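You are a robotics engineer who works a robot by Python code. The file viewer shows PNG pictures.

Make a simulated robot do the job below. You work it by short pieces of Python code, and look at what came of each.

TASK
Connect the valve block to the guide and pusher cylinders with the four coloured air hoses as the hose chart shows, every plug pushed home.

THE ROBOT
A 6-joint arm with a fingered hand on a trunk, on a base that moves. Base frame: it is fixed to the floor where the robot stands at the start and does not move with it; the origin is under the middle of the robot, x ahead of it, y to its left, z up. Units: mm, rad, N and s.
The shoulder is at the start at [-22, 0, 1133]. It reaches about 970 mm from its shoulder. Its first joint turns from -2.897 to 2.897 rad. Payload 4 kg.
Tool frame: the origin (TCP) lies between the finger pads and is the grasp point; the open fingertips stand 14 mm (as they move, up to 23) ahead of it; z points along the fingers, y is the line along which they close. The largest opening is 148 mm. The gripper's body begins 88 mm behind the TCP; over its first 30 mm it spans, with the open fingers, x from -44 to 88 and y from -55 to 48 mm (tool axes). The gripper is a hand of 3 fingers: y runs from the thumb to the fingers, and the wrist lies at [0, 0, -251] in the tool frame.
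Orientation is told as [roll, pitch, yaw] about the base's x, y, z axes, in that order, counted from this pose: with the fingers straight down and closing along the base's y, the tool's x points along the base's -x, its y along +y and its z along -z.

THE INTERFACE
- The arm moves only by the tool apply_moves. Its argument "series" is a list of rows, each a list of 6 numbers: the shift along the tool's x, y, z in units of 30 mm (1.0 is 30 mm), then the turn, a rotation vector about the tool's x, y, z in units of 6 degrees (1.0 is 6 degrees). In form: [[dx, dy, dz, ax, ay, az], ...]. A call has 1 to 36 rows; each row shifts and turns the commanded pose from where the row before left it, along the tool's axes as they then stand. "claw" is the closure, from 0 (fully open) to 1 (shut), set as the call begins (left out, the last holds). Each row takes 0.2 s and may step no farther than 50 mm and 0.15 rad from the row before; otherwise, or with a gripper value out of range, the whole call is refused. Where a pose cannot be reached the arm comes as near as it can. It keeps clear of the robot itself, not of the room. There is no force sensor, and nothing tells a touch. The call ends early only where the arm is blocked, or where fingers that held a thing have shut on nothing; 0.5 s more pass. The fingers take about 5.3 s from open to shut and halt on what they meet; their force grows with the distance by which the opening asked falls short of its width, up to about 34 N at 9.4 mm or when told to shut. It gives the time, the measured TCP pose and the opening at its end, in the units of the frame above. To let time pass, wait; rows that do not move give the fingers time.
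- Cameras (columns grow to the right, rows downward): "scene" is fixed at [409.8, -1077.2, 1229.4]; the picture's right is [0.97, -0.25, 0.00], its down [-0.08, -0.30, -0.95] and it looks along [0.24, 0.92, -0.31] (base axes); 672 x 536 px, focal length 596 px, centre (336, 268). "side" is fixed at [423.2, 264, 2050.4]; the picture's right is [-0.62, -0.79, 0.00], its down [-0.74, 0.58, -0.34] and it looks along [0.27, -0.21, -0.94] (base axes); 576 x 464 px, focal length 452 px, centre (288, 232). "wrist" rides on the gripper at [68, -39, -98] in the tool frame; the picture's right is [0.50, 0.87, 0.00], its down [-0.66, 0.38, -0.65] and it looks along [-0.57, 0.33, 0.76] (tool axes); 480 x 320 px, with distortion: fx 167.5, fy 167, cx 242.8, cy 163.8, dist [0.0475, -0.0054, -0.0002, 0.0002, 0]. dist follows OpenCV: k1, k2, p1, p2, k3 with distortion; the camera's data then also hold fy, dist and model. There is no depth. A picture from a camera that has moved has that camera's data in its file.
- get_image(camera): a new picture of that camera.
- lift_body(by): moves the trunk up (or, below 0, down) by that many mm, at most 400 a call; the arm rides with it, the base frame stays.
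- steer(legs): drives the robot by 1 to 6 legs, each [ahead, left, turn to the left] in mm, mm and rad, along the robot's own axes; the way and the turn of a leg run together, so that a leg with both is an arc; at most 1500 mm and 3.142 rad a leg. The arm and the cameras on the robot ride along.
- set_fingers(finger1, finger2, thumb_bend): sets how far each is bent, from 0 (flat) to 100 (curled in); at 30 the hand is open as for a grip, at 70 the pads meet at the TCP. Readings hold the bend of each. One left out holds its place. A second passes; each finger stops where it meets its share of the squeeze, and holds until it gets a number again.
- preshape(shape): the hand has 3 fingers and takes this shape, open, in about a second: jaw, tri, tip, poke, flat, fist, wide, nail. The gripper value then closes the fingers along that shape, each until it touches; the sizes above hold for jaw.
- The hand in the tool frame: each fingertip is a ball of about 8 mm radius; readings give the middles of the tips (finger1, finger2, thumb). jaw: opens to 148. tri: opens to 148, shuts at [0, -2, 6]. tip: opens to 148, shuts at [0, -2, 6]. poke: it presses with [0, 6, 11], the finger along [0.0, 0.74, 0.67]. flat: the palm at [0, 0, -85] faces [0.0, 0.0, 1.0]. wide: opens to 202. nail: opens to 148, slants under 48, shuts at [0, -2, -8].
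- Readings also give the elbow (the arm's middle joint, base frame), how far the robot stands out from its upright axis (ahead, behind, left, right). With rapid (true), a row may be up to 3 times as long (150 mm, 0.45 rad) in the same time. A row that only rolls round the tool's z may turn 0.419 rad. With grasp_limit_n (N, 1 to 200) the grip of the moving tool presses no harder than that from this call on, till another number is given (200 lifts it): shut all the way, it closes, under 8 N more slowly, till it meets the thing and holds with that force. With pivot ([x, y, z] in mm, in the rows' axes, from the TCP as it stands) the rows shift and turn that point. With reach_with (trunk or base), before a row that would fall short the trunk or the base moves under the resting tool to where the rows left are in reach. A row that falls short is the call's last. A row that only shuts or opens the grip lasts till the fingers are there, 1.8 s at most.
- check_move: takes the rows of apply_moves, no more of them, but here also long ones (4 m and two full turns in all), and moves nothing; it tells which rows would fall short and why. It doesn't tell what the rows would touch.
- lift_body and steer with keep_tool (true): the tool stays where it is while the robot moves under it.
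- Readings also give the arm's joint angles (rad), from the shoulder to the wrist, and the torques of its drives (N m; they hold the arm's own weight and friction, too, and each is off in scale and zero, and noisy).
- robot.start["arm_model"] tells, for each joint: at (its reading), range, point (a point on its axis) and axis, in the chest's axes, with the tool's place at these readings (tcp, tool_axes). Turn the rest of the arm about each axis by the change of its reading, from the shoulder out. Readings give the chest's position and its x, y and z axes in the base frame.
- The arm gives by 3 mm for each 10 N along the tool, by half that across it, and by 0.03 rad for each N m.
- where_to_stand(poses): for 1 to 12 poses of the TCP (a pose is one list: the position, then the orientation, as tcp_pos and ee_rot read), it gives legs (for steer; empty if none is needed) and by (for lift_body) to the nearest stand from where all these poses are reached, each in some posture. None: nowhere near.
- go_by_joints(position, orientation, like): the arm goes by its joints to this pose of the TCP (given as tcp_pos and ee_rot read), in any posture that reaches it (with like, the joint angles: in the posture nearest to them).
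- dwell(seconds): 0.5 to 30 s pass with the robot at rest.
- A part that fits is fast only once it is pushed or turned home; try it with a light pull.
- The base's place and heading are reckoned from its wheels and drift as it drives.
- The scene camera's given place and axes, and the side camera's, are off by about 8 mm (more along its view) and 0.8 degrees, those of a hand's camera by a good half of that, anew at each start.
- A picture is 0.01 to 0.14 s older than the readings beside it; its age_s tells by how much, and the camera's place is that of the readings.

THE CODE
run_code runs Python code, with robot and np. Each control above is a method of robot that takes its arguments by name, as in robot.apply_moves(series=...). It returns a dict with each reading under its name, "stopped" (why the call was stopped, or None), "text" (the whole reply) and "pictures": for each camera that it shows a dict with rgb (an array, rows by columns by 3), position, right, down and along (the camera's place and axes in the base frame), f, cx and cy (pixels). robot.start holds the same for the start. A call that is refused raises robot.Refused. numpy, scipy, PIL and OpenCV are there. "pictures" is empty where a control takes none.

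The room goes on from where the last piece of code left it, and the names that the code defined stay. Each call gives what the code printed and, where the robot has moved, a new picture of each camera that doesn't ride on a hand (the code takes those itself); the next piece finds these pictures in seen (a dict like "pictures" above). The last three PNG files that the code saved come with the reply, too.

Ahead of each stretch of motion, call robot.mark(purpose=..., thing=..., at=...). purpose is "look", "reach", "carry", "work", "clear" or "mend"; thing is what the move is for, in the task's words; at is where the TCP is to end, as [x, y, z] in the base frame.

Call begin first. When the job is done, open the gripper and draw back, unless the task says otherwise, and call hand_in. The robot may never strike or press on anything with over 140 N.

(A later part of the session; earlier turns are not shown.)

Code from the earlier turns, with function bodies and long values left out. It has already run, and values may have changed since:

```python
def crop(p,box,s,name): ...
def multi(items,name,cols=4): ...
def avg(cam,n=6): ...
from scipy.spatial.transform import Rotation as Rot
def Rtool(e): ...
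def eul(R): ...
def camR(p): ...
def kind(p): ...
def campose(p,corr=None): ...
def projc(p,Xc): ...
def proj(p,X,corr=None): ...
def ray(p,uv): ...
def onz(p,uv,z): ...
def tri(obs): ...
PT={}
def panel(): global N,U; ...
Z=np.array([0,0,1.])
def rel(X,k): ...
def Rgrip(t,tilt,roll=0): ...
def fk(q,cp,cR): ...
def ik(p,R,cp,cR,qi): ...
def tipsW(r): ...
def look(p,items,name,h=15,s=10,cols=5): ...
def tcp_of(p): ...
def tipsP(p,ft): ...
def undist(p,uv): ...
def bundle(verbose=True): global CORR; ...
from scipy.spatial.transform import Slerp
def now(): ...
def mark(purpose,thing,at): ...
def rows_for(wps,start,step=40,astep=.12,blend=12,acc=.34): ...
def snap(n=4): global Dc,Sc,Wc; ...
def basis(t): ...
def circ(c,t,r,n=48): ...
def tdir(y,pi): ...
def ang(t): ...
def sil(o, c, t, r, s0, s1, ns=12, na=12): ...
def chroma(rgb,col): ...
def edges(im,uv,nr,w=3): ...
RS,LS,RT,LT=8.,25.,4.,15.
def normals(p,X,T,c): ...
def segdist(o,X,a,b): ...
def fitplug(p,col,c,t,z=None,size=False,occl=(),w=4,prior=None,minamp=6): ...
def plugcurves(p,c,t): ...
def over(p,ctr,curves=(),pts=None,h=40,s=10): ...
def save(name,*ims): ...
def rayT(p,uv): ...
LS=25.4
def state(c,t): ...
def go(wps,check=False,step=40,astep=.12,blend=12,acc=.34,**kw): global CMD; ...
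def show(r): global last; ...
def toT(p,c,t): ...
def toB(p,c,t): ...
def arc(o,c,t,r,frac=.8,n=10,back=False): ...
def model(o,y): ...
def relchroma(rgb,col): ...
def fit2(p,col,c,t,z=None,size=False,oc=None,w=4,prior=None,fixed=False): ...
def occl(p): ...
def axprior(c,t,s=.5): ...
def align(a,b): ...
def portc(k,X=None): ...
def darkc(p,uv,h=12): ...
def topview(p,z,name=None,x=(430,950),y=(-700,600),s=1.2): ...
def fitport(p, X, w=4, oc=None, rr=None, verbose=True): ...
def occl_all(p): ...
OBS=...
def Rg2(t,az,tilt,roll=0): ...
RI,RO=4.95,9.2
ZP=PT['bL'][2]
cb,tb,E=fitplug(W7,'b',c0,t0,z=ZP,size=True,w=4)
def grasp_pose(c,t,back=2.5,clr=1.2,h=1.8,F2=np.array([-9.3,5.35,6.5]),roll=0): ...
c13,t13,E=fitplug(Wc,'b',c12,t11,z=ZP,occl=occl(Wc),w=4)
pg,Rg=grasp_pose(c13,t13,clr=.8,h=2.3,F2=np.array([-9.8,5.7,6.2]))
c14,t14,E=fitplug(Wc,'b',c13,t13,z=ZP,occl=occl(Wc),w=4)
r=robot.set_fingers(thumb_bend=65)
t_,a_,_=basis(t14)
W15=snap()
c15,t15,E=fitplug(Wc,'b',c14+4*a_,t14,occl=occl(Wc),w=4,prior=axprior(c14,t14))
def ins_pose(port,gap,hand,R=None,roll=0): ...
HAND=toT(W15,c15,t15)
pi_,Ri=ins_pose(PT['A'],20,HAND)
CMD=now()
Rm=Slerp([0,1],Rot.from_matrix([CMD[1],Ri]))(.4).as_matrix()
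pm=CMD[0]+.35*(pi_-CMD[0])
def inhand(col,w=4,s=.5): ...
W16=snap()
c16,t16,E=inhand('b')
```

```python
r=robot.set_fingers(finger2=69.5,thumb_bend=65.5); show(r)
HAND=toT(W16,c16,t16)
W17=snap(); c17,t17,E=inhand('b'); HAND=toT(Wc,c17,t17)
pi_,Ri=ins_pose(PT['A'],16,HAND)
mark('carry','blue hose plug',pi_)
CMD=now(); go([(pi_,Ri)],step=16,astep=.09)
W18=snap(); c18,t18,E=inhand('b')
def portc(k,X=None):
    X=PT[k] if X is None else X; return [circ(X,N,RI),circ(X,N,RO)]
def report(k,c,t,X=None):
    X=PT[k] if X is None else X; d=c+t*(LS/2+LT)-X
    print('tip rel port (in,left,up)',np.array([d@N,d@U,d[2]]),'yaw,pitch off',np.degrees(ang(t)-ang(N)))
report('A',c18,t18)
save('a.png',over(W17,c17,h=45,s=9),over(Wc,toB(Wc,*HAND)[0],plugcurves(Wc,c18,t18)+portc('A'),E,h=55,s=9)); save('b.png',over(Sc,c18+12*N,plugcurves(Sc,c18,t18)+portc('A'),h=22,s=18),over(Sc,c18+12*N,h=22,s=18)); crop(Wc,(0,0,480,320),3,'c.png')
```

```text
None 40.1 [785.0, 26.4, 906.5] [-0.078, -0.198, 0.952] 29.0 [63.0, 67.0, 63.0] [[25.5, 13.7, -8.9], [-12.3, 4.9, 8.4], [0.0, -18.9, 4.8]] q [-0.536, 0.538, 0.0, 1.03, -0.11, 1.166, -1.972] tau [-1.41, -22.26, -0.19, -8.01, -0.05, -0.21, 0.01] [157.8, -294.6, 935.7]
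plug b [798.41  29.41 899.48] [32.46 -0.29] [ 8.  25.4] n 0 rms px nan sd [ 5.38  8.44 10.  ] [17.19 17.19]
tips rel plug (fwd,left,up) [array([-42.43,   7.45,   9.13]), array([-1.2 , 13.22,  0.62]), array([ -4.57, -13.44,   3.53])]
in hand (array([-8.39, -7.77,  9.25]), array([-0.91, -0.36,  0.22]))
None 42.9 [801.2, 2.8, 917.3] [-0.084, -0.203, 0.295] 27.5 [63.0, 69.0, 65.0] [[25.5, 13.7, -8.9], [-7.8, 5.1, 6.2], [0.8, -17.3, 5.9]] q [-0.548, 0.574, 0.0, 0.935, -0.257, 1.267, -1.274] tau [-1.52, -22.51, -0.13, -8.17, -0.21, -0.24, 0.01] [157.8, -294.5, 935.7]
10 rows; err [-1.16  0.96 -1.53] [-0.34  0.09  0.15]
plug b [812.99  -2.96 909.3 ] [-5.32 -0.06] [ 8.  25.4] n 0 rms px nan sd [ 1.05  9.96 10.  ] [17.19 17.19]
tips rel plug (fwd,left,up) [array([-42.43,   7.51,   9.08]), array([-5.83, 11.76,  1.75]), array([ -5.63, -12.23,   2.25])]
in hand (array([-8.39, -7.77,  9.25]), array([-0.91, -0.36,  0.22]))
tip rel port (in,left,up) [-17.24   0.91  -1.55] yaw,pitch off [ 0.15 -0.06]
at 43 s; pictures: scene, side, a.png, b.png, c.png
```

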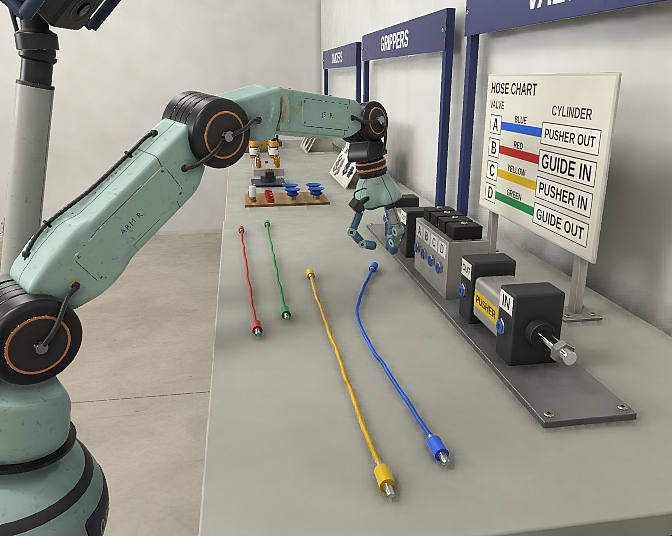

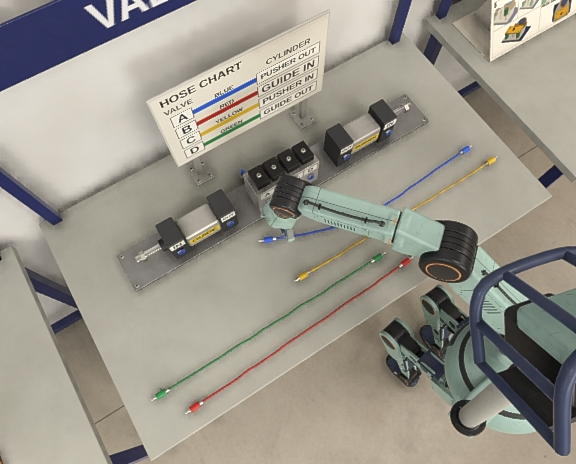

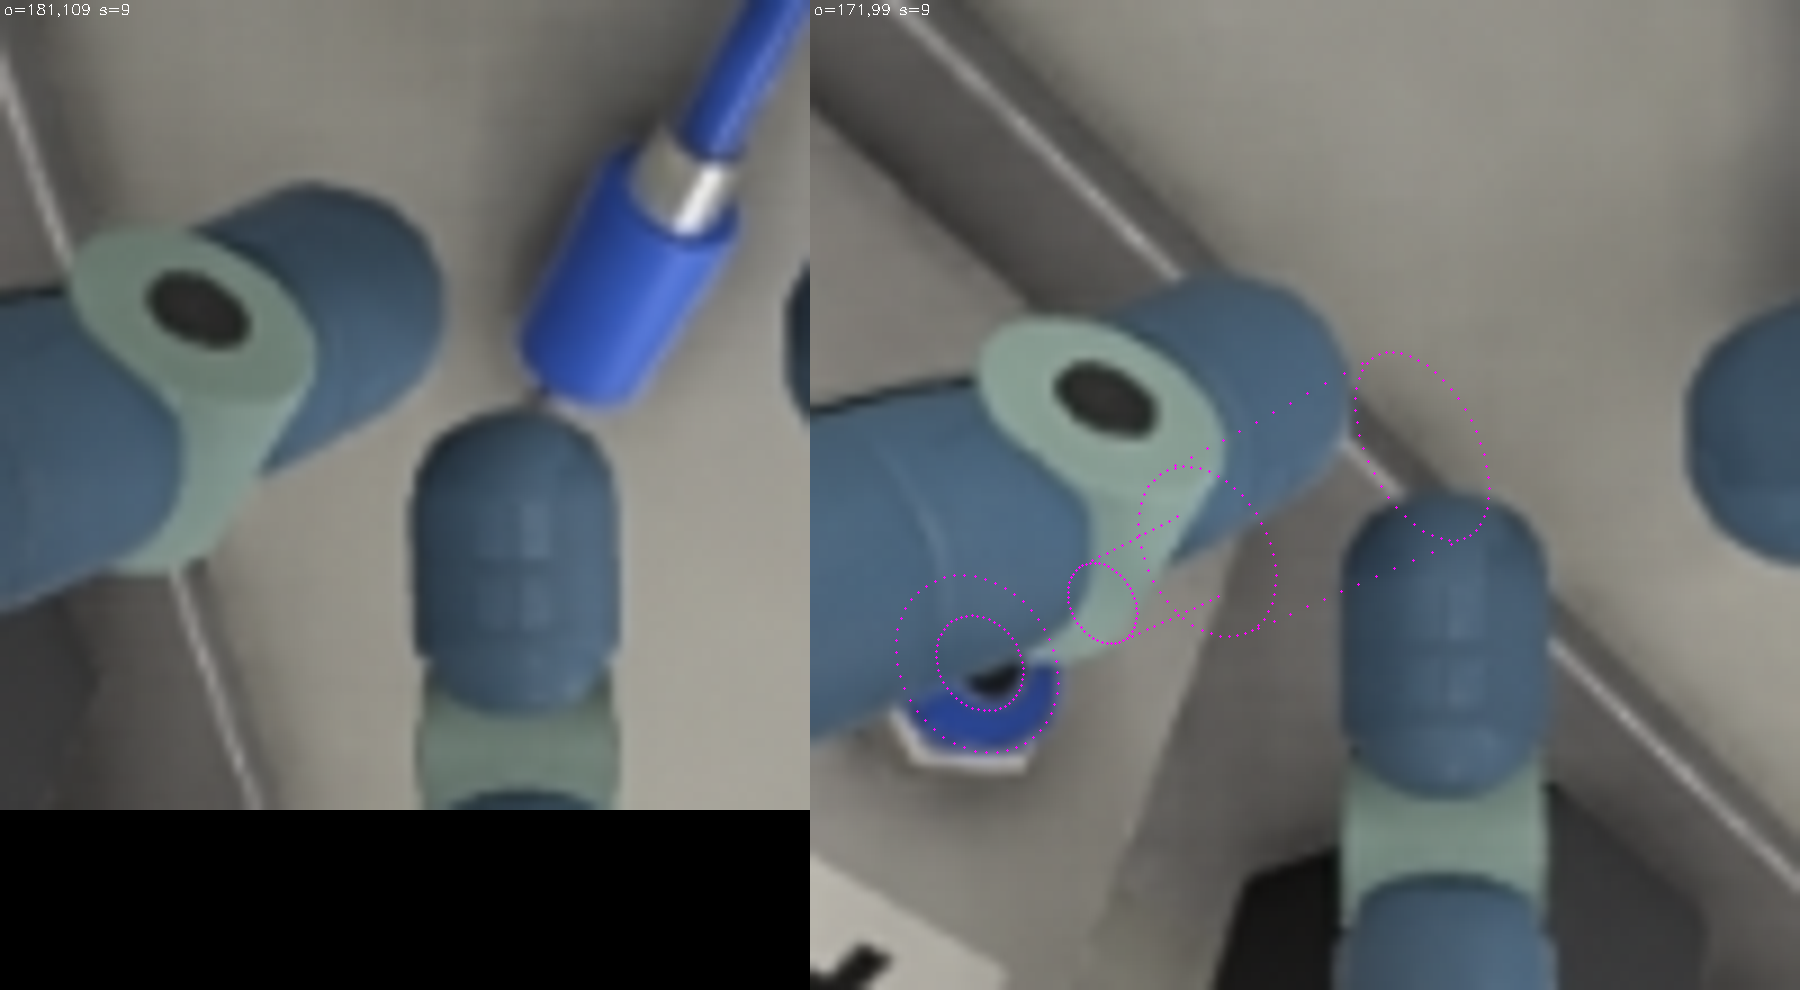

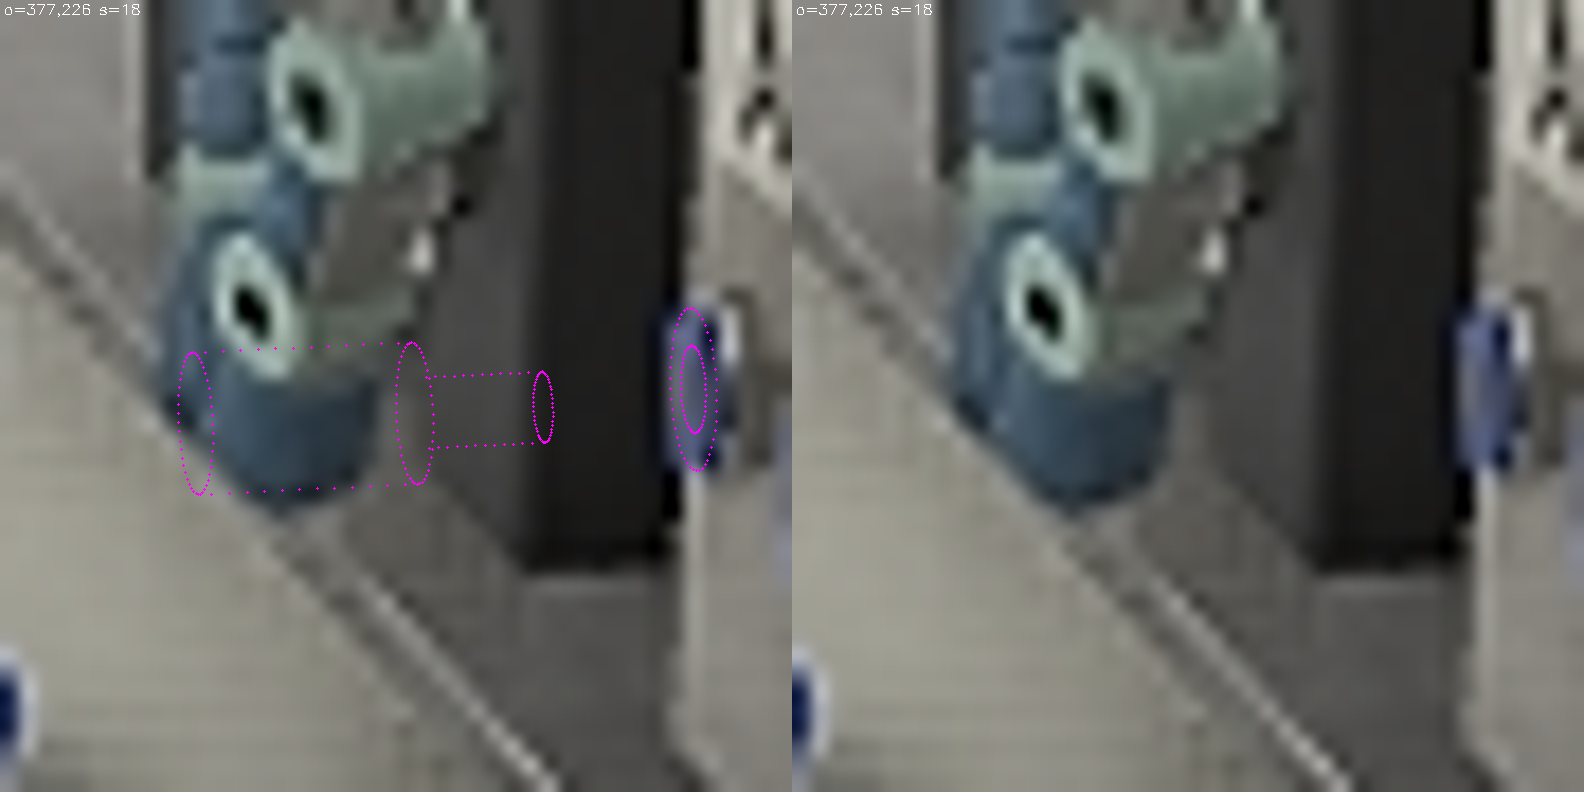

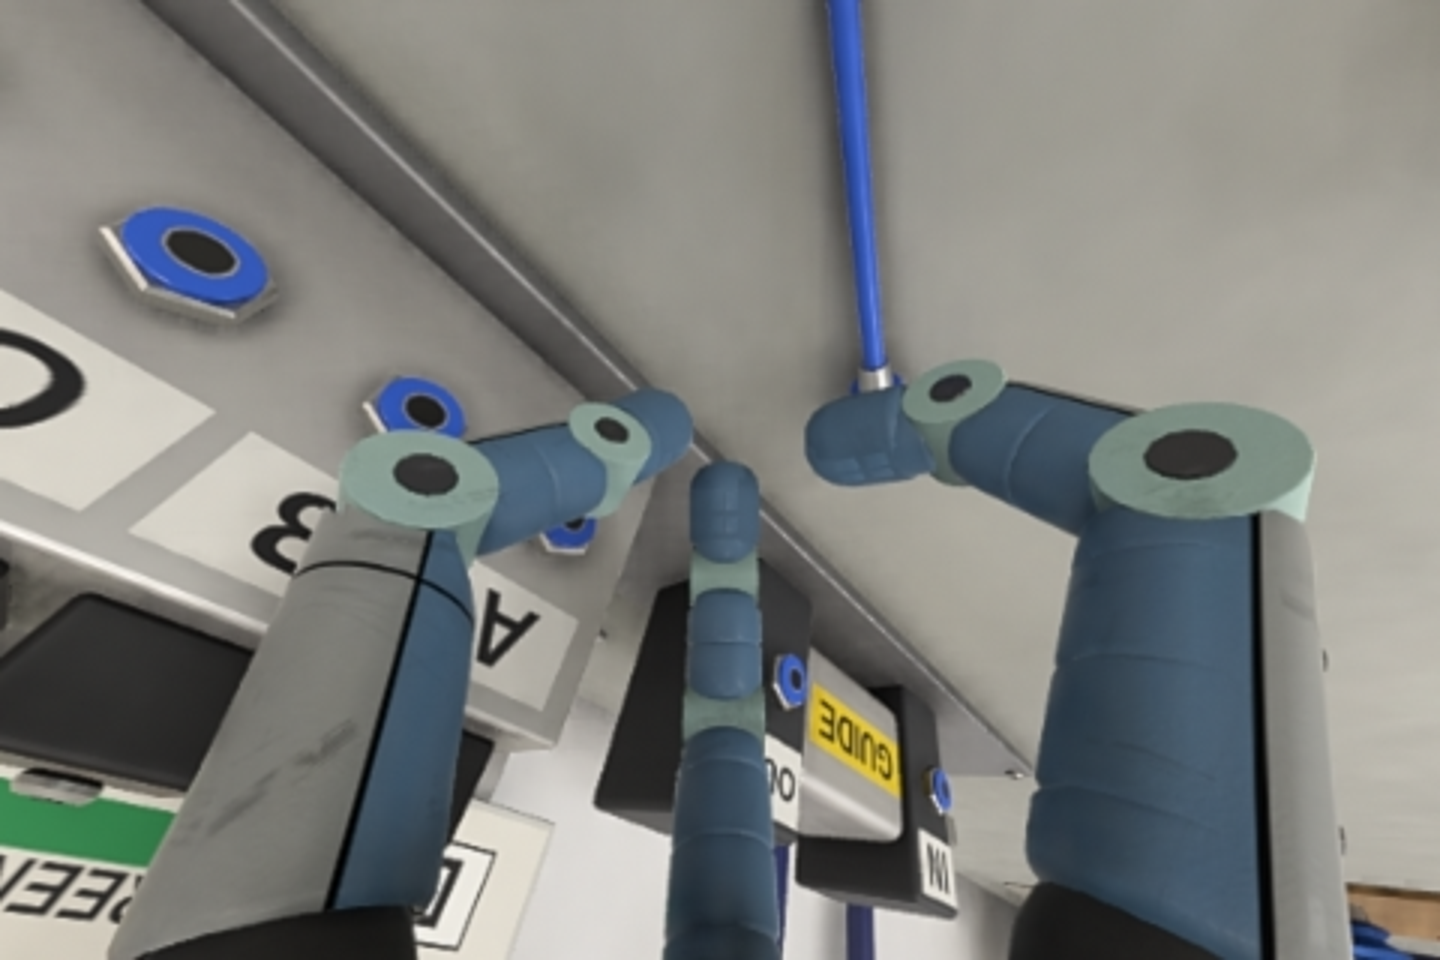

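```python
for k in 'BC':
    X,E=fitport(W18,PT[k],w=4); OBS.append((W18,k,tuple(proj(W18,X)),.5))
X,E=fitport(W18,PT['GO'],w=3); OBS.append((W18,'GO',tuple(proj(W18,X)),.4))
c0=onz(W17,(181+630/9,109+278/9),ZP); t0=c0-onz(W17,(181+690/9,109+165/9),ZP); t0/=np.linalg.norm(t0)
cb,tb,E=fitplug(W17,'b',c0,t0,z=ZP,size=True,w=4)
AZ,TH=196,np.radians(15); F2P=np.array([-6.5,3.75,6.1])
def grasp_pose(c,t,back=1.5,clr=.6,h=1.3,roll=0):
    t=t*[1,1,0]; t,a,_=basis(t); R=Rg2(t,AZ,TH,roll); return c-back*t+(16+clr)*a+h*Z-R@F2P,R
pg,Rg=grasp_pose(cb,tb); print(pg)
mark('mend','blue hose plug',pg)
r=robot.set_fingers(finger2=70.3,thumb_bend=57); show(r)
CMD=now(); go([(pg+18*Z,Rg)],astep=.1)
W19=snap(); c19,t19,E=fitplug(Wc,'b',cb,tb,z=ZP,size=True,occl=occl_all(Wc),w=6); state(c19,t19)
save('a.png',over(Wc,c19,plugcurves(Wc,c19,t19),E,h=50,s=8),over(Sc,cb,h=20,s=20))
```

```text
port shift (left,up) [ 0.21 -0.85] radii [4.94 9.18] n 28 18 rms 0.31
port shift (left,up) [ 0.35 -0.65] radii [5.02 9.19] n 32 18 rms 0.3
port shift (left,up) [ 0.05 -1.23] radii [4.62 9.22] n 32 17 rms 0.52
plug b [787.76  50.05 857.29] [62.2 -0. ] [ 7.96 25.74] n 40 rms px 0.12 sd [0.09 0.15 0.02] [0.48 0.06]
[774.06  48.1  863.13]
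None 43.8 [801.3, 2.8, 917.4] [-0.084, -0.203, 0.295] 40.6 [63.0, 70.0, 56.0] [[25.5, 13.7, -8.9], [-6.0, 4.0, 5.5], [0.1, -32.5, 6.0]] q [-0.548, 0.574, 0.0, 0.935, -0.257, 1.267, -1.274] tau [-1.67, -22.66, -0.2, -8.05, -0.17, -0.16, -0.01] [157.8, -294.6, 935.7]
None 46.7 [774.8, 48.4, 884.3] [-0.072, -0.253, 1.376] 40.7 [63.0, 70.0, 56.0] [[25.5, 13.7, -8.9], [-6.0, 4.0, 5.5], [0.3, -34.2, 5.2]] q [-0.517, 0.546, 0.0, 1.086, 0.042, 1.094, -2.457] tau [-1.67, -22.28, -0.24, -8.1, 0.08, -0.22, 0.01] [157.8, -294.5, 935.7]
13 rows; err [0.43 0.03 2.33] [-0.09 -0.09  0.12]
plug b [788.02  49.64 857.29] [62.16 -0.  ] [ 7.91 25.27] n 40 rms px 0.1 sd [0.07 0.11 0.02] [0.39 0.06]
tips rel plug (fwd,left,up) [array([-37.3 ,  17.31,  27.45]), array([-1.74, 16.76, 22.05]), array([  2.61, -21.68,  23.57])]
at 47 s; pictures: scene, side, a.png
```

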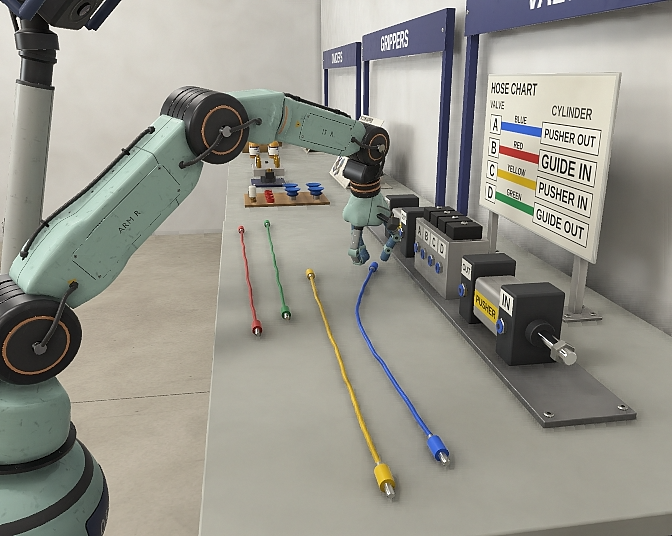

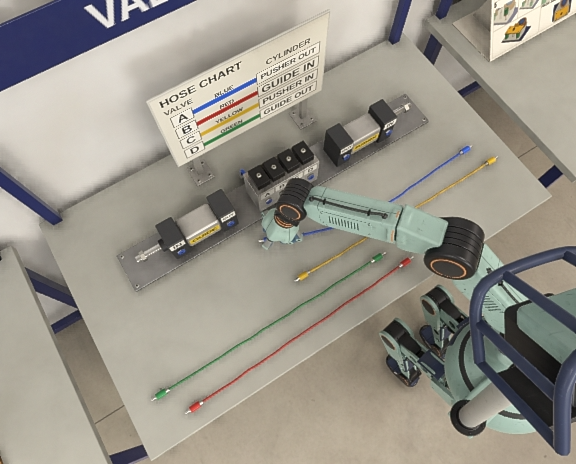

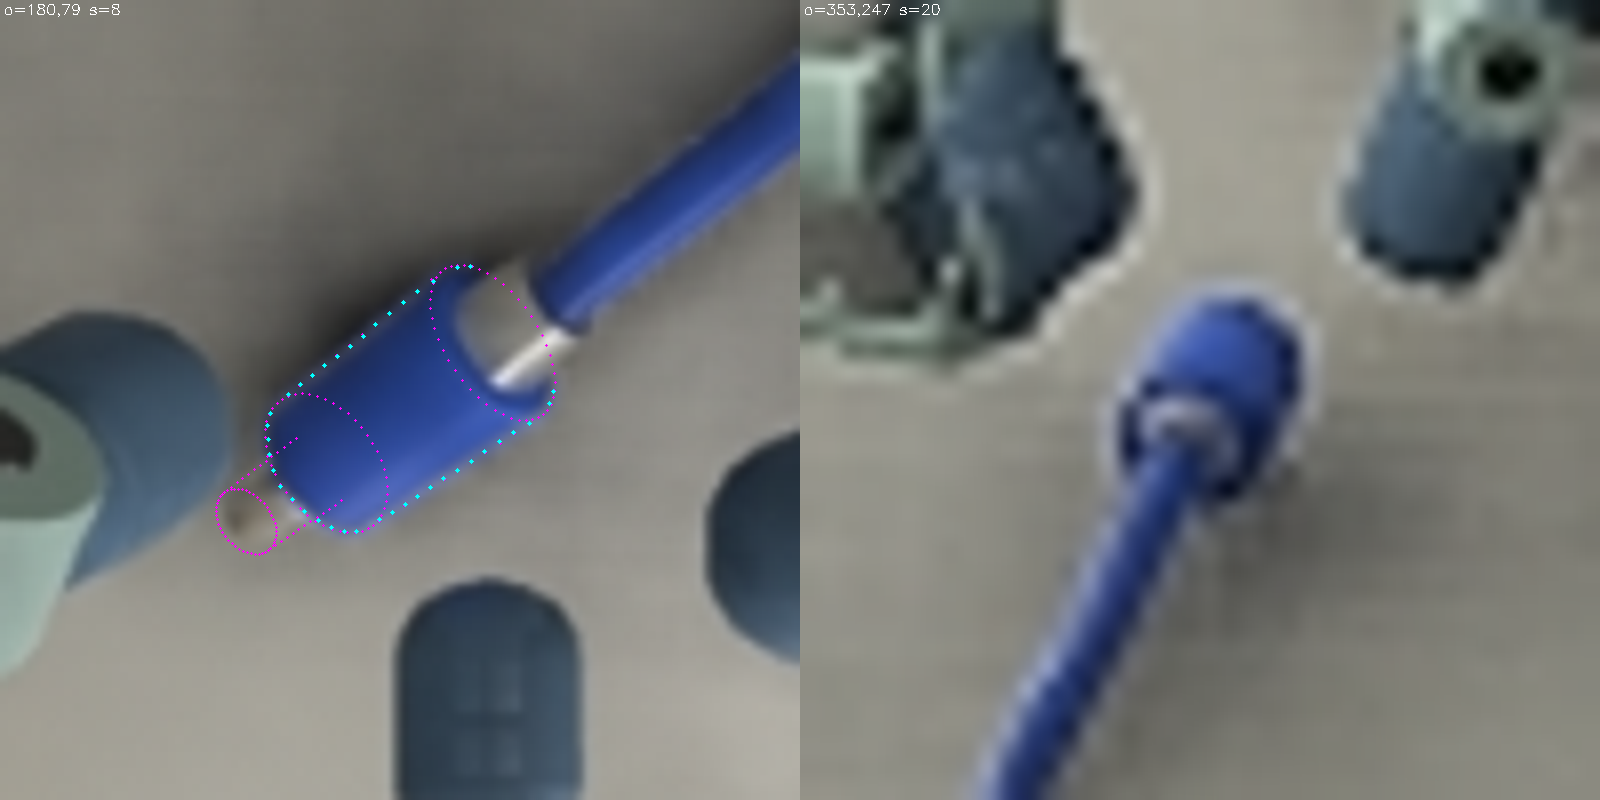

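```python
def descend(c,t):
    global CMD
    pg,Rg=grasp_pose(c,t); CMD=now(); go([(pg,Rg)],step=9); return pg
descend(c19,t19)
W20=snap(); c20,t20,E=fitplug(Wc,'b',c19,t19,z=ZP,occl=occl_all(Wc),w=4); state(c20,t20)
t_,a_,b_=basis(t20); f2=np.array([t_,a_,b_])@(tipsP(Wc,Wc['ft'])[1]-c20)
assert f2[2]<2.6 and abs(f2[0]+1.5)<2.5 and f2[1]<19.5
r=robot.set_fingers(thumb_bend=63.7); show(r)
W21=snap(); c21,t21,E2=fitplug(Wc,'b',c20+(f2[1]-13)*a_,t20,occl=occl_all(Wc),w=4,prior=axprior(c20,t20)); state(c21,t21)
save('a.png',over(W20,c20,plugcurves(W20,c20,t20),E,h=40,s=10),over(Wc,c20,plugcurves(Wc,c21,t21),E2,h=40,s=10)); save('b.png',over(Sc,cb,h=22,s=20))
```

```text
None 48.0 [771.7, 49.0, 863.4] [-0.071, -0.254, 1.371] 40.7 [63.0, 70.0, 56.0] [[25.5, 13.7, -8.9], [-6.0, 4.0, 5.5], [0.3, -34.2, 5.2]] q [-0.513, 0.555, 0.0, 1.129, 0.044, 1.044, -2.461] tau [-1.0, -22.57, -0.29, -7.51, 0.04, -0.2, -0.03] [157.7, -294.5, 935.7]
5 rows; err [-1.81 -0.25  0.64] [ 0.02  0.04 -0.08]
plug b [787.36  49.4  857.29] [62.31 -0.01] [ 8.  25.4] n 40 rms px 0.19 sd [0.06 0.12 0.02] [0.39 0.06]
tips rel plug (fwd,left,up) [array([-38.24,  18.5 ,   7.76]), array([-2.68, 17.72,  2.39]), array([  1.4 , -20.76,   3.8 ])]
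None 49.4 [771.5, 48.9, 863.2] [-0.071, -0.254, 1.371] 30.4 [63.0, 69.0, 62.0] [[25.5, 13.7, -8.9], [-9.0, 4.4, 6.3], [0.1, -20.6, 5.0]] q [-0.513, 0.553, 0.0, 1.131, 0.044, 1.044, -2.461] tau [-1.69, -21.65, -0.35, -7.68, 0.03, -0.34, 0.03] [157.7, -294.5, 935.6]
plug b [786.26  50.28 857.7 ] [58.86  0.19] [ 8.  25.4] n 21 rms px 0.11 sd [0.14 0.53 0.49] [1.13 1.57]
tips rel plug (fwd,left,up) [array([-39.56,  14.69,   7.06]), array([-1.23, 17.42,  1.48]), array([-1.86, -9.2 ,  2.24])]
at 50 s; pictures: scene, side, a.png, b.png
```

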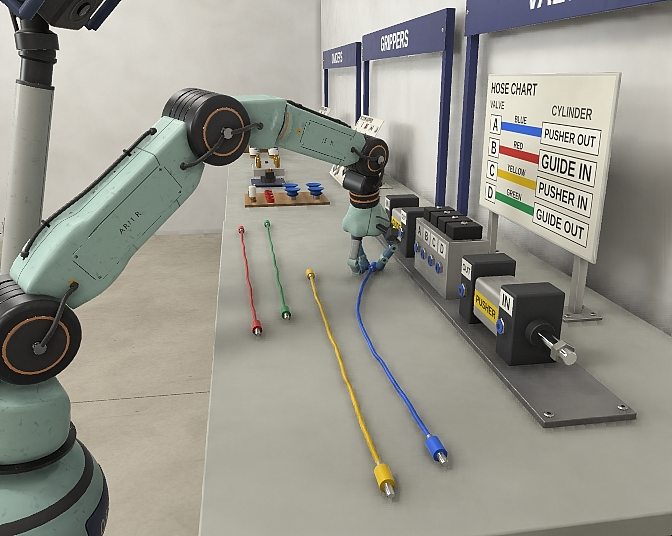

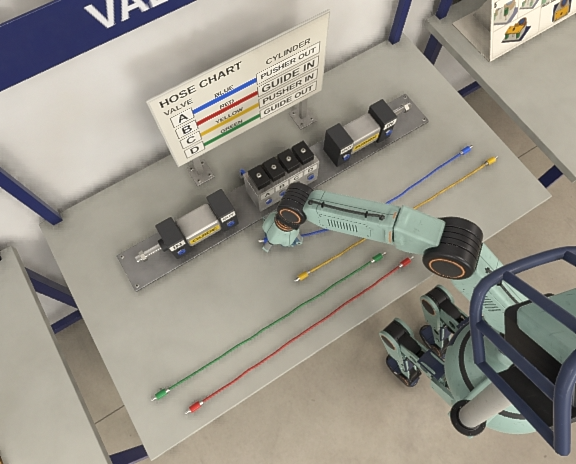

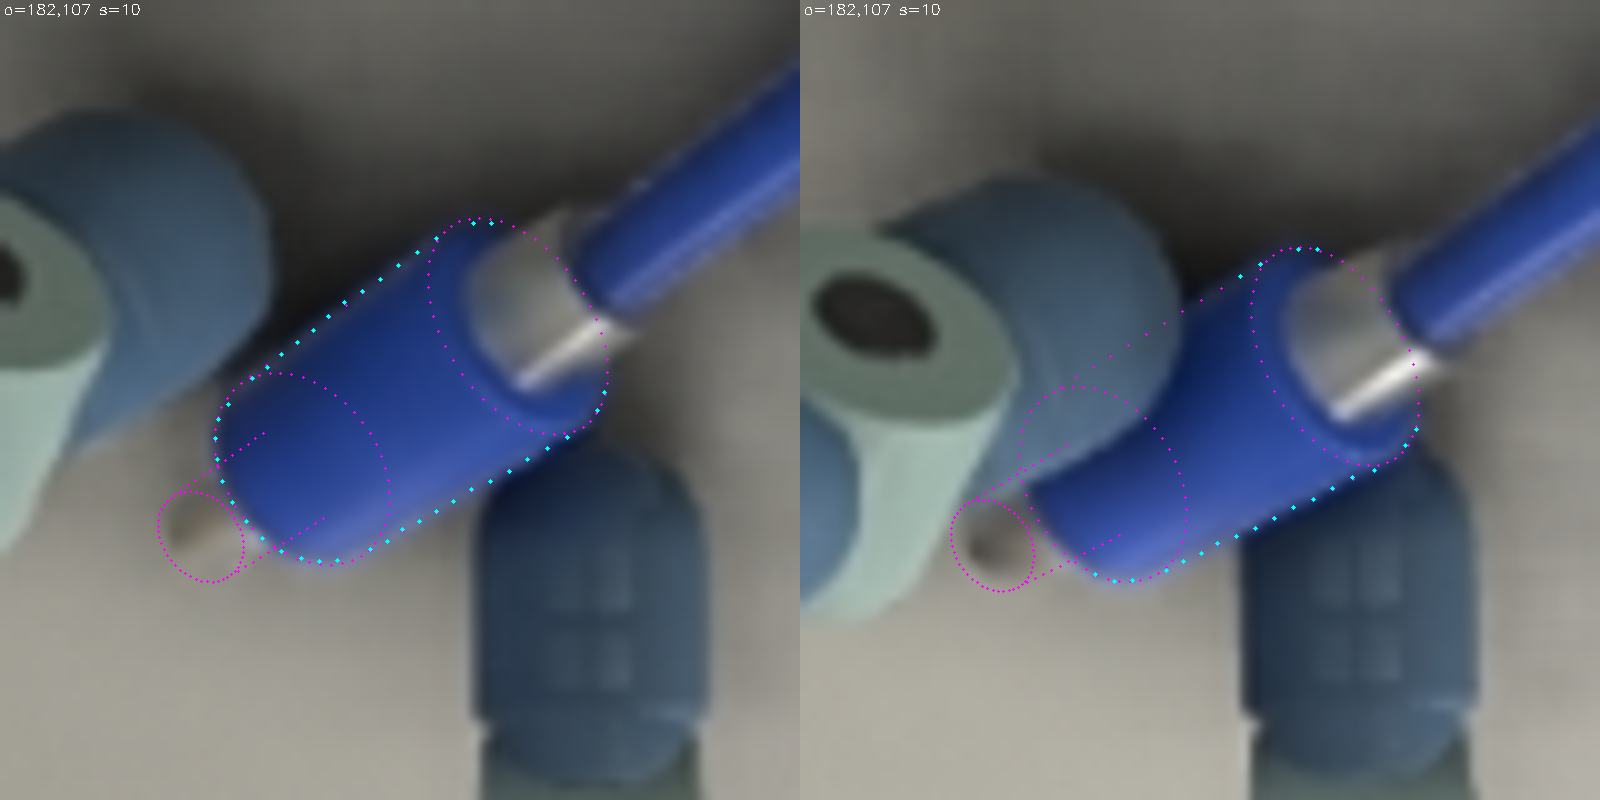

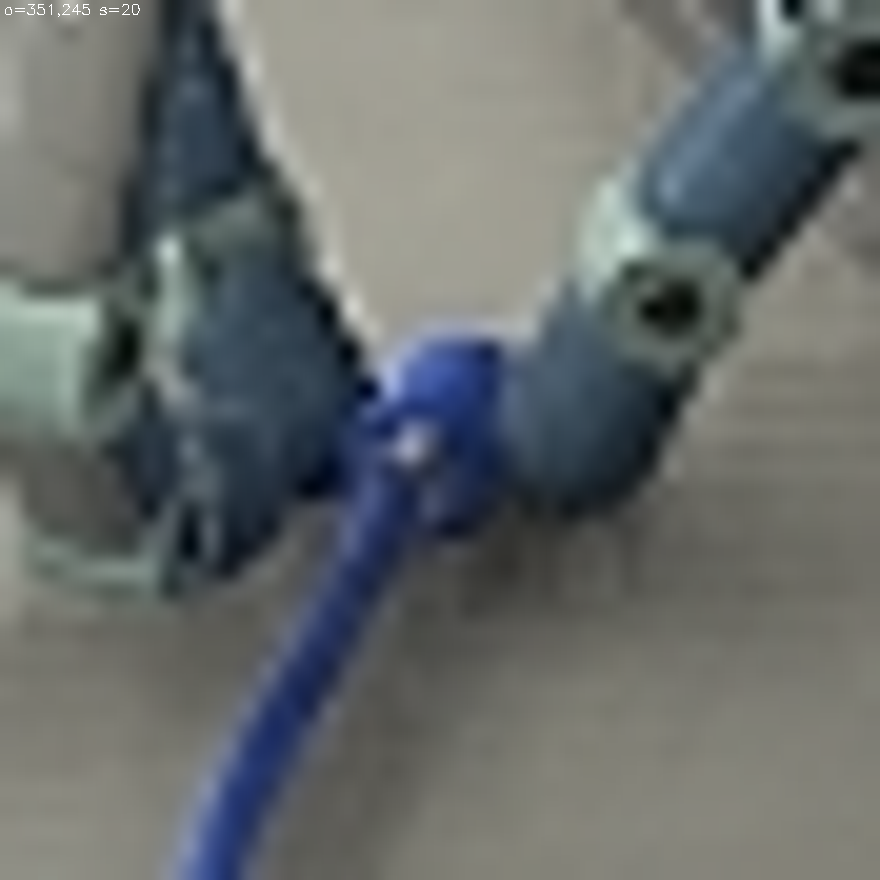

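```python
HAND=toT(W21,c21,t21); print(HAND)
pi_,Ri=ins_pose(PT['A'],16,HAND)
mark('carry','blue hose plug',pi_)
CMD=now(); go([(CMD[0]+7*Z,CMD[1])],step=4)
W22=snap(); c22,t22,E=inhand('b',w=6)
save('a.png',over(W21,c21,h=40,s=10),over(Wc,toB(Wc,*HAND)[0],plugcurves(Wc,c22,t22),E,h=40,s=10)); save('b.png',over(Sc,cb,h=22,s=20))
```

```text
(array([ -4.06, -12.35,   7.78]), array([-0.91, -0.32,  0.25]))
None 50.8 [774.0, 47.2, 872.2] [-0.071, -0.254, 1.371] 34.0 [63.0, 71.0, 59.0] [[25.5, 13.7, -8.9], [-7.0, 1.7, 5.3], [-0.1, -25.0, 4.7]] q [-0.513, 0.552, 0.0, 1.114, 0.044, 1.061, -2.459] tau [-1.67, -22.69, -0.21, -8.28, 0.12, -0.25, -0.01] [157.7, -294.6, 935.7]
4 rows; err [ 1.    1.11 -0.37] [ 0.03 -0.08  0.13]
plug b [787.66  51.52 864.33] [59.57  0.44] [ 8.  25.4] n 19 rms px 0.12 sd [0.12 0.52 0.48] [1.07 1.53]
tips rel plug (fwd,left,up) [array([-39.66,  15.4 ,   7.19]), array([-2.57, 14.53,  2.16]), array([ -0.75, -12.98,   2.92])]
in hand (array([ -4.21, -12.72,   7.87]), array([-0.92, -0.31,  0.25]))
at 51 s; pictures: scene, side, a.png, b.png
```

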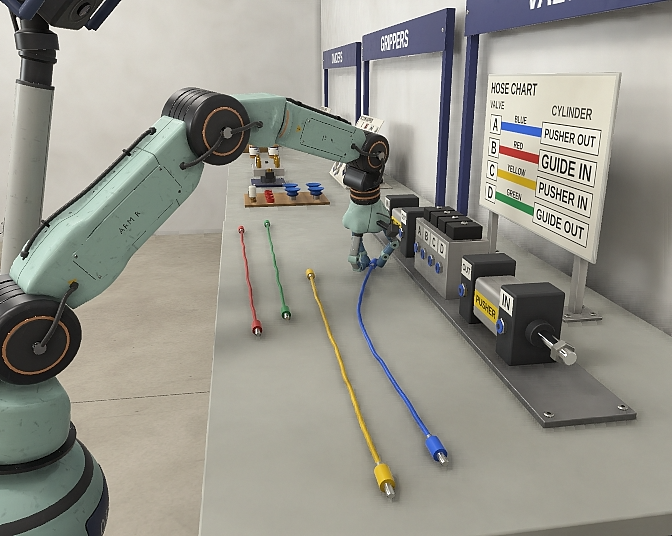

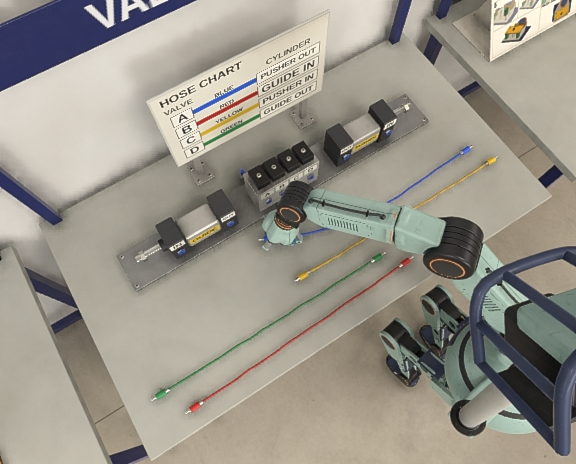

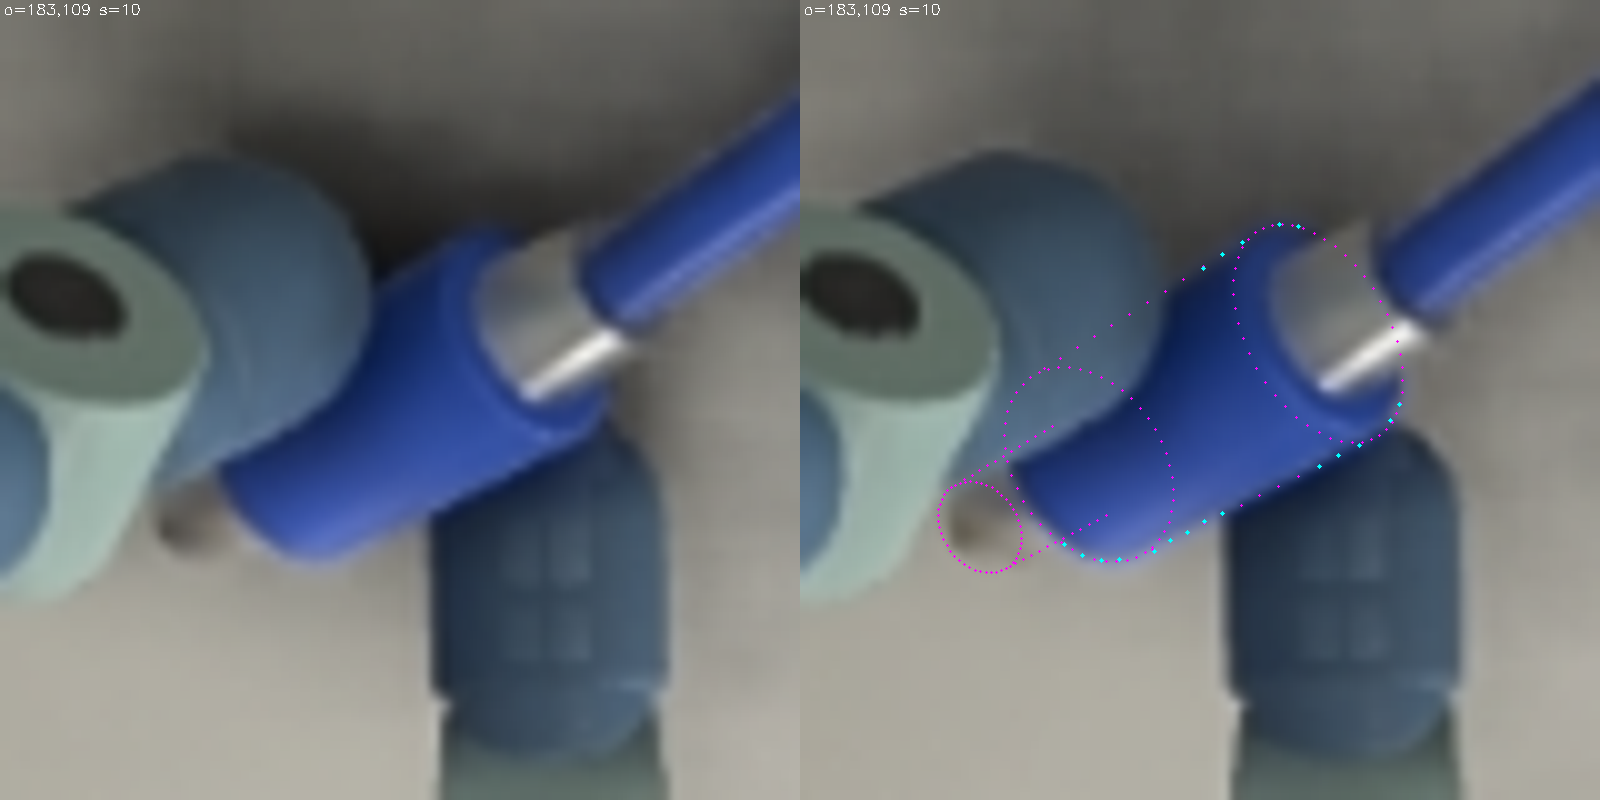

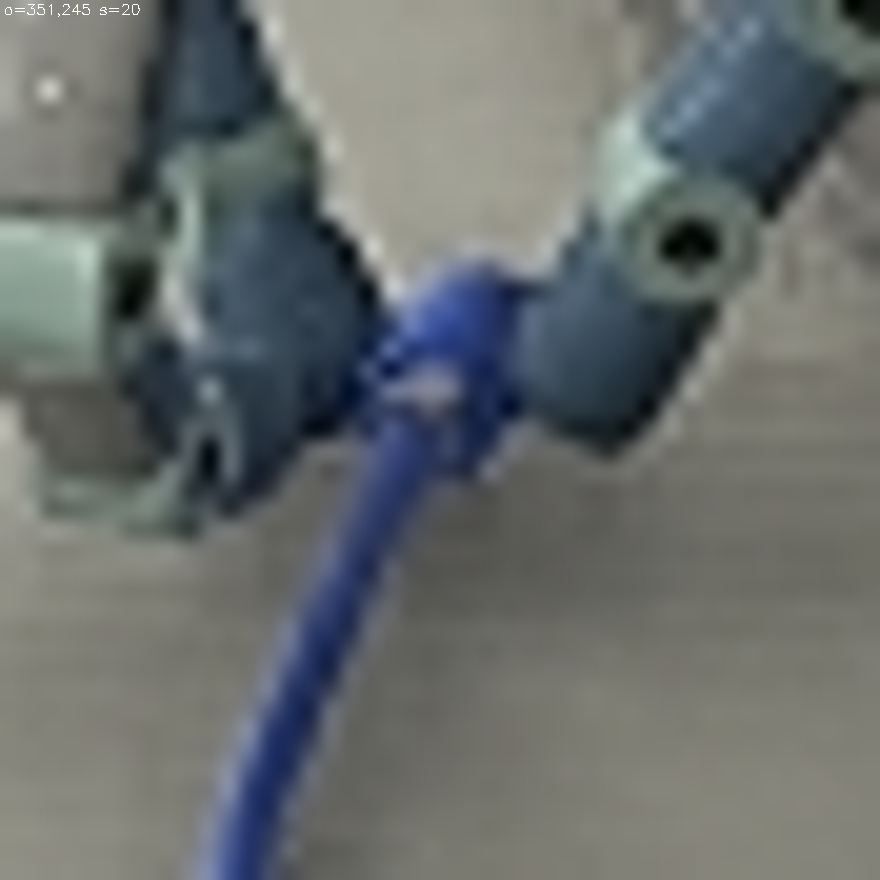

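```python
HAND=toT(W22,c22,t22)
pi_,Ri=ins_pose(PT['A'],16,HAND)
CMD=now(); pm=pi_-12*N; pm[2]=CMD[0][2]+8
go([(pm,Ri)],step=16,astep=.1)
W23=snap(); c23,t23,E=inhand('b',w=6)
save('a.png',over(W22,c22,h=40,s=10),over(Wc,toB(Wc,*HAND)[0],plugcurves(Wc,c23,t23),E,h=40,s=10)); save('b.png',over(Sc,c23,plugcurves(Sc,c23,t23),h=40,s=12))
```

```text
None 54.2 [794.3, 8.9, 880.6] [-0.077, -0.24, 0.24] 34.0 [63.0, 71.0, 59.0] [[25.5, 13.7, -8.9], [-6.2, 0.8, 5.8], [-0.1, -25.0, 4.7]] q [-0.562, 0.55, 0.0, 1.1, -0.297, 1.107, -1.155] tau [-1.46, -22.1, -0.18, -8.17, -0.1, -0.27, -0.03] [157.7, -294.6, 935.7]
14 rows; err [-0.73 -0.88  1.06] [ 0.1   0.17 -0.03]
plug b [801.52  -3.95 873.18] [-0.46  2.32] [ 8.  25.4] n 17 rms px 0.11 sd [0.44 0.24 0.48] [0.96 1.69]
tips rel plug (fwd,left,up) [array([-37.89,  19.21,   8.92]), array([-1.72, 13.95,  1.7 ]), array([ -1.83, -12.53,   3.36])]
in hand (array([ -4.17, -13.02,   8.11]), array([-0.95, -0.23,  0.21]))
at 54 s; pictures: scene, side, a.png, b.png
```

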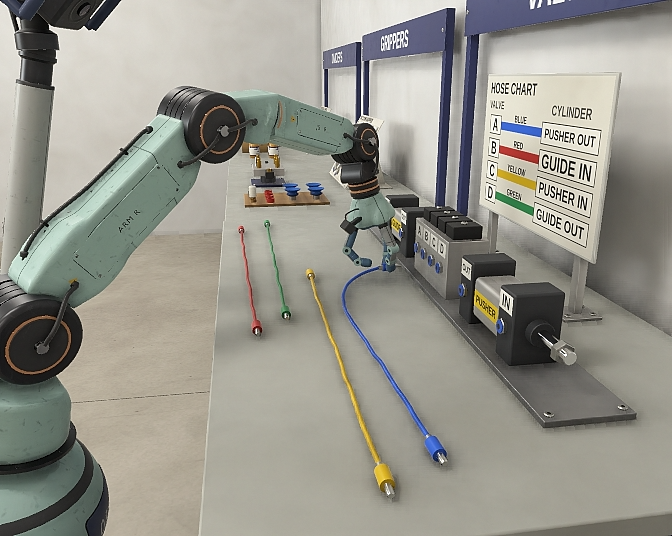

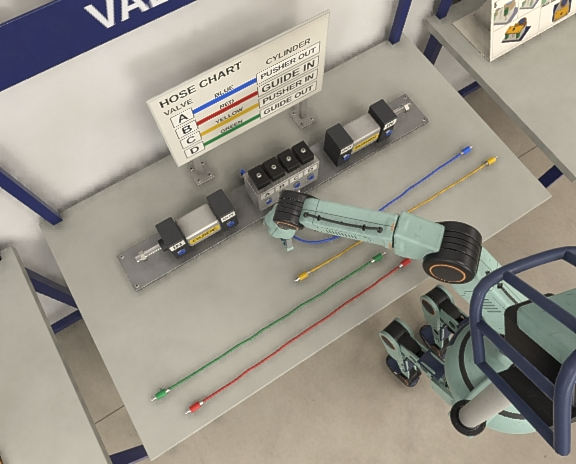

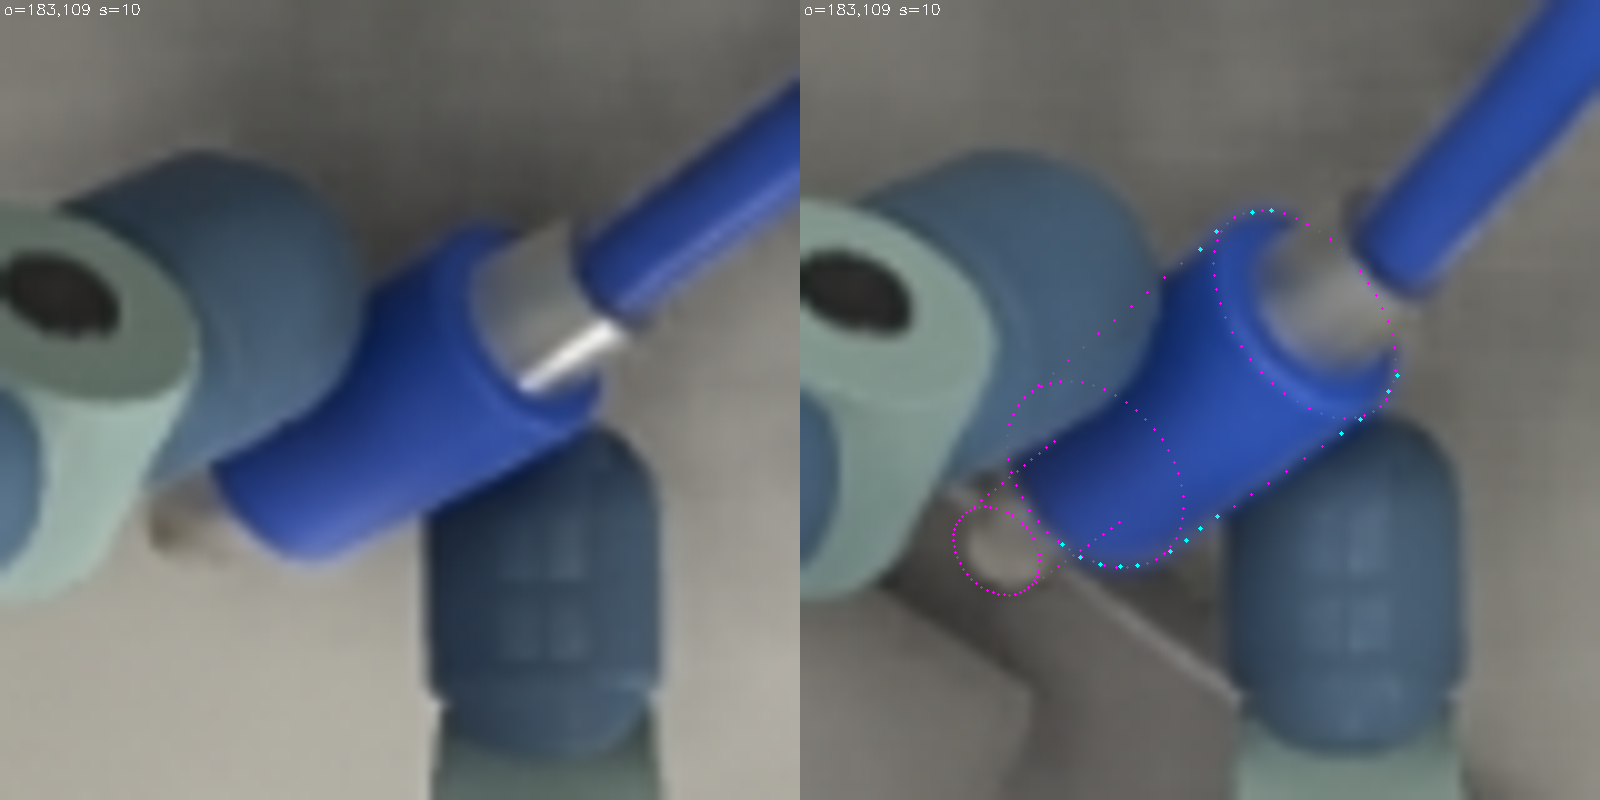

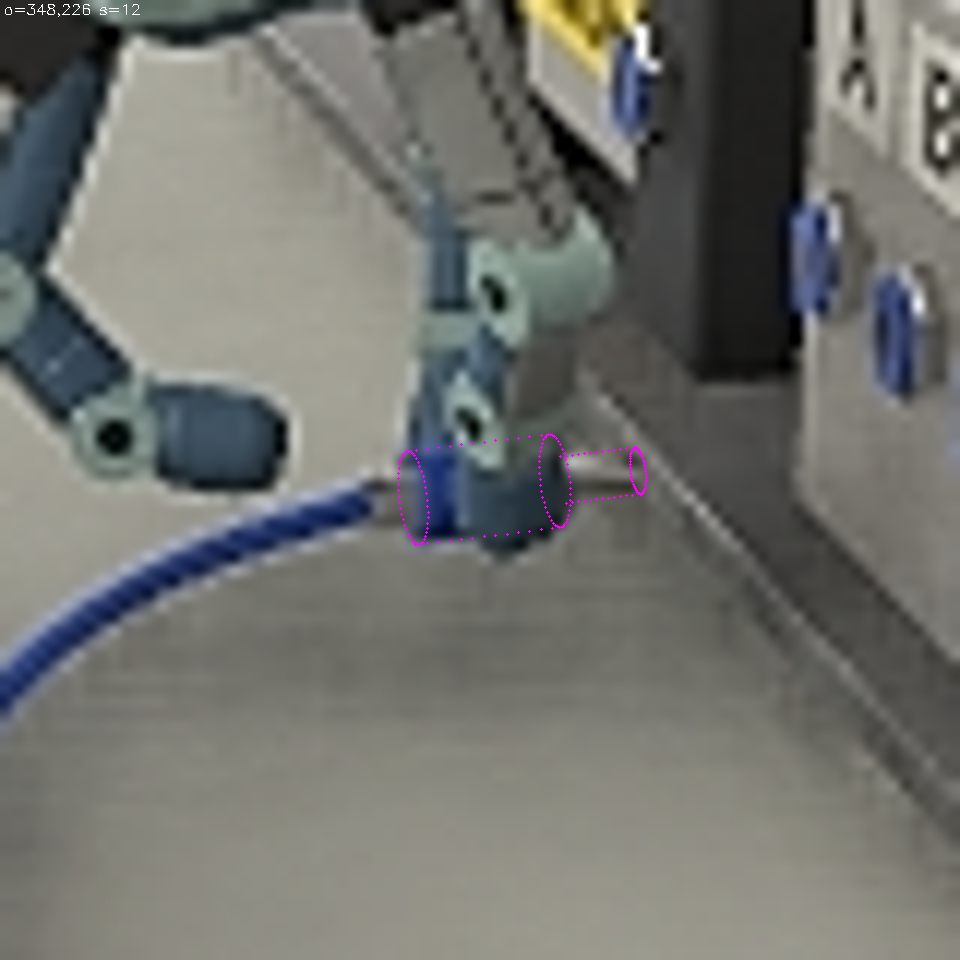

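```python
HAND=toT(W23,c23,t23)
pi_,Ri=ins_pose(PT['A'],9,HAND)
mark('carry','blue hose plug',pi_)
CMD=now(); go([(pi_-7*N,Ri),(pi_,Ri)],step=14,astep=.1,blend=3)
W24=snap(); c24,t24,E=inhand('b',w=5)
def plugocc(c,t): return [(c-t*LS/2,c+t*(LS/2-3),9),(c,c+t*(LS/2+LT-2),5)]
X24,E2=fitport(Wc,PT['A'],oc=occl_all(Wc)+plugocc(c24,t24),w=3); fitport(Wc,PT['C'],w=4)
report('A',c24,t24,X24)
def views(k,c,t,X,E=None):
    m=c+t*14
    save('a.png',over(Wc,m,plugcurves(Wc,c,t)+portc(k,X),E,h=32,s=12),over(Wc,m,h=32,s=12)); m=c+t*12
    save('b.png',over(Sc,m,plugcurves(Sc,c,t)+portc(k,X),h=22,s=18),over(Sc,m,h=22,s=18))
views('A',c24,t24,X24,np.r_[E,E2])
```

```text
None 56.0 [814.6, 6.3, 916.5] [-0.051, -0.205, 0.145] 34.0 [63.0, 71.0, 59.0] [[25.5, 13.7, -8.9], [-6.2, 0.8, 5.8], [-0.1, -25.0, 4.7]] q [-0.541, 0.641, 0.0, 0.81, -0.244, 1.328, -1.152] tau [-1.66, -24.19, -0.15, -7.63, -0.19, -0.24, 0.02] [157.8, -294.6, 935.7]
6 rows; err [ 1.88 -2.24 -0.33] [-0.16 -0.12 -0.06]
plug b [823.03  -6.87 910.51] [-5.76  2.65] [ 8.  25.4] n 17 rms px 0.08 sd [0.42 0.2  0.47] [0.95 1.73]
tips rel plug (fwd,left,up) [array([-37.56,  18.91,  10.95]), array([-1.73, 13.94,  2.06]), array([ -1.68, -12.57,   3.23])]
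in hand (array([ -4.19, -13.06,   8.14]), array([-0.96, -0.24,  0.17]))
port shift (left,up) [-1.36  0.9 ] radii [4.95 9.2 ] n 12 7 rms 0.17
port shift (left,up) [-0.17  1.33] radii [4.98 9.05] n 32 17 rms 0.29
tip rel port (in,left,up) [-6.9  -0.88  0.08] yaw,pitch off [-0.29  2.65]
at 56 s; pictures: scene, side, a.png, b.png
```

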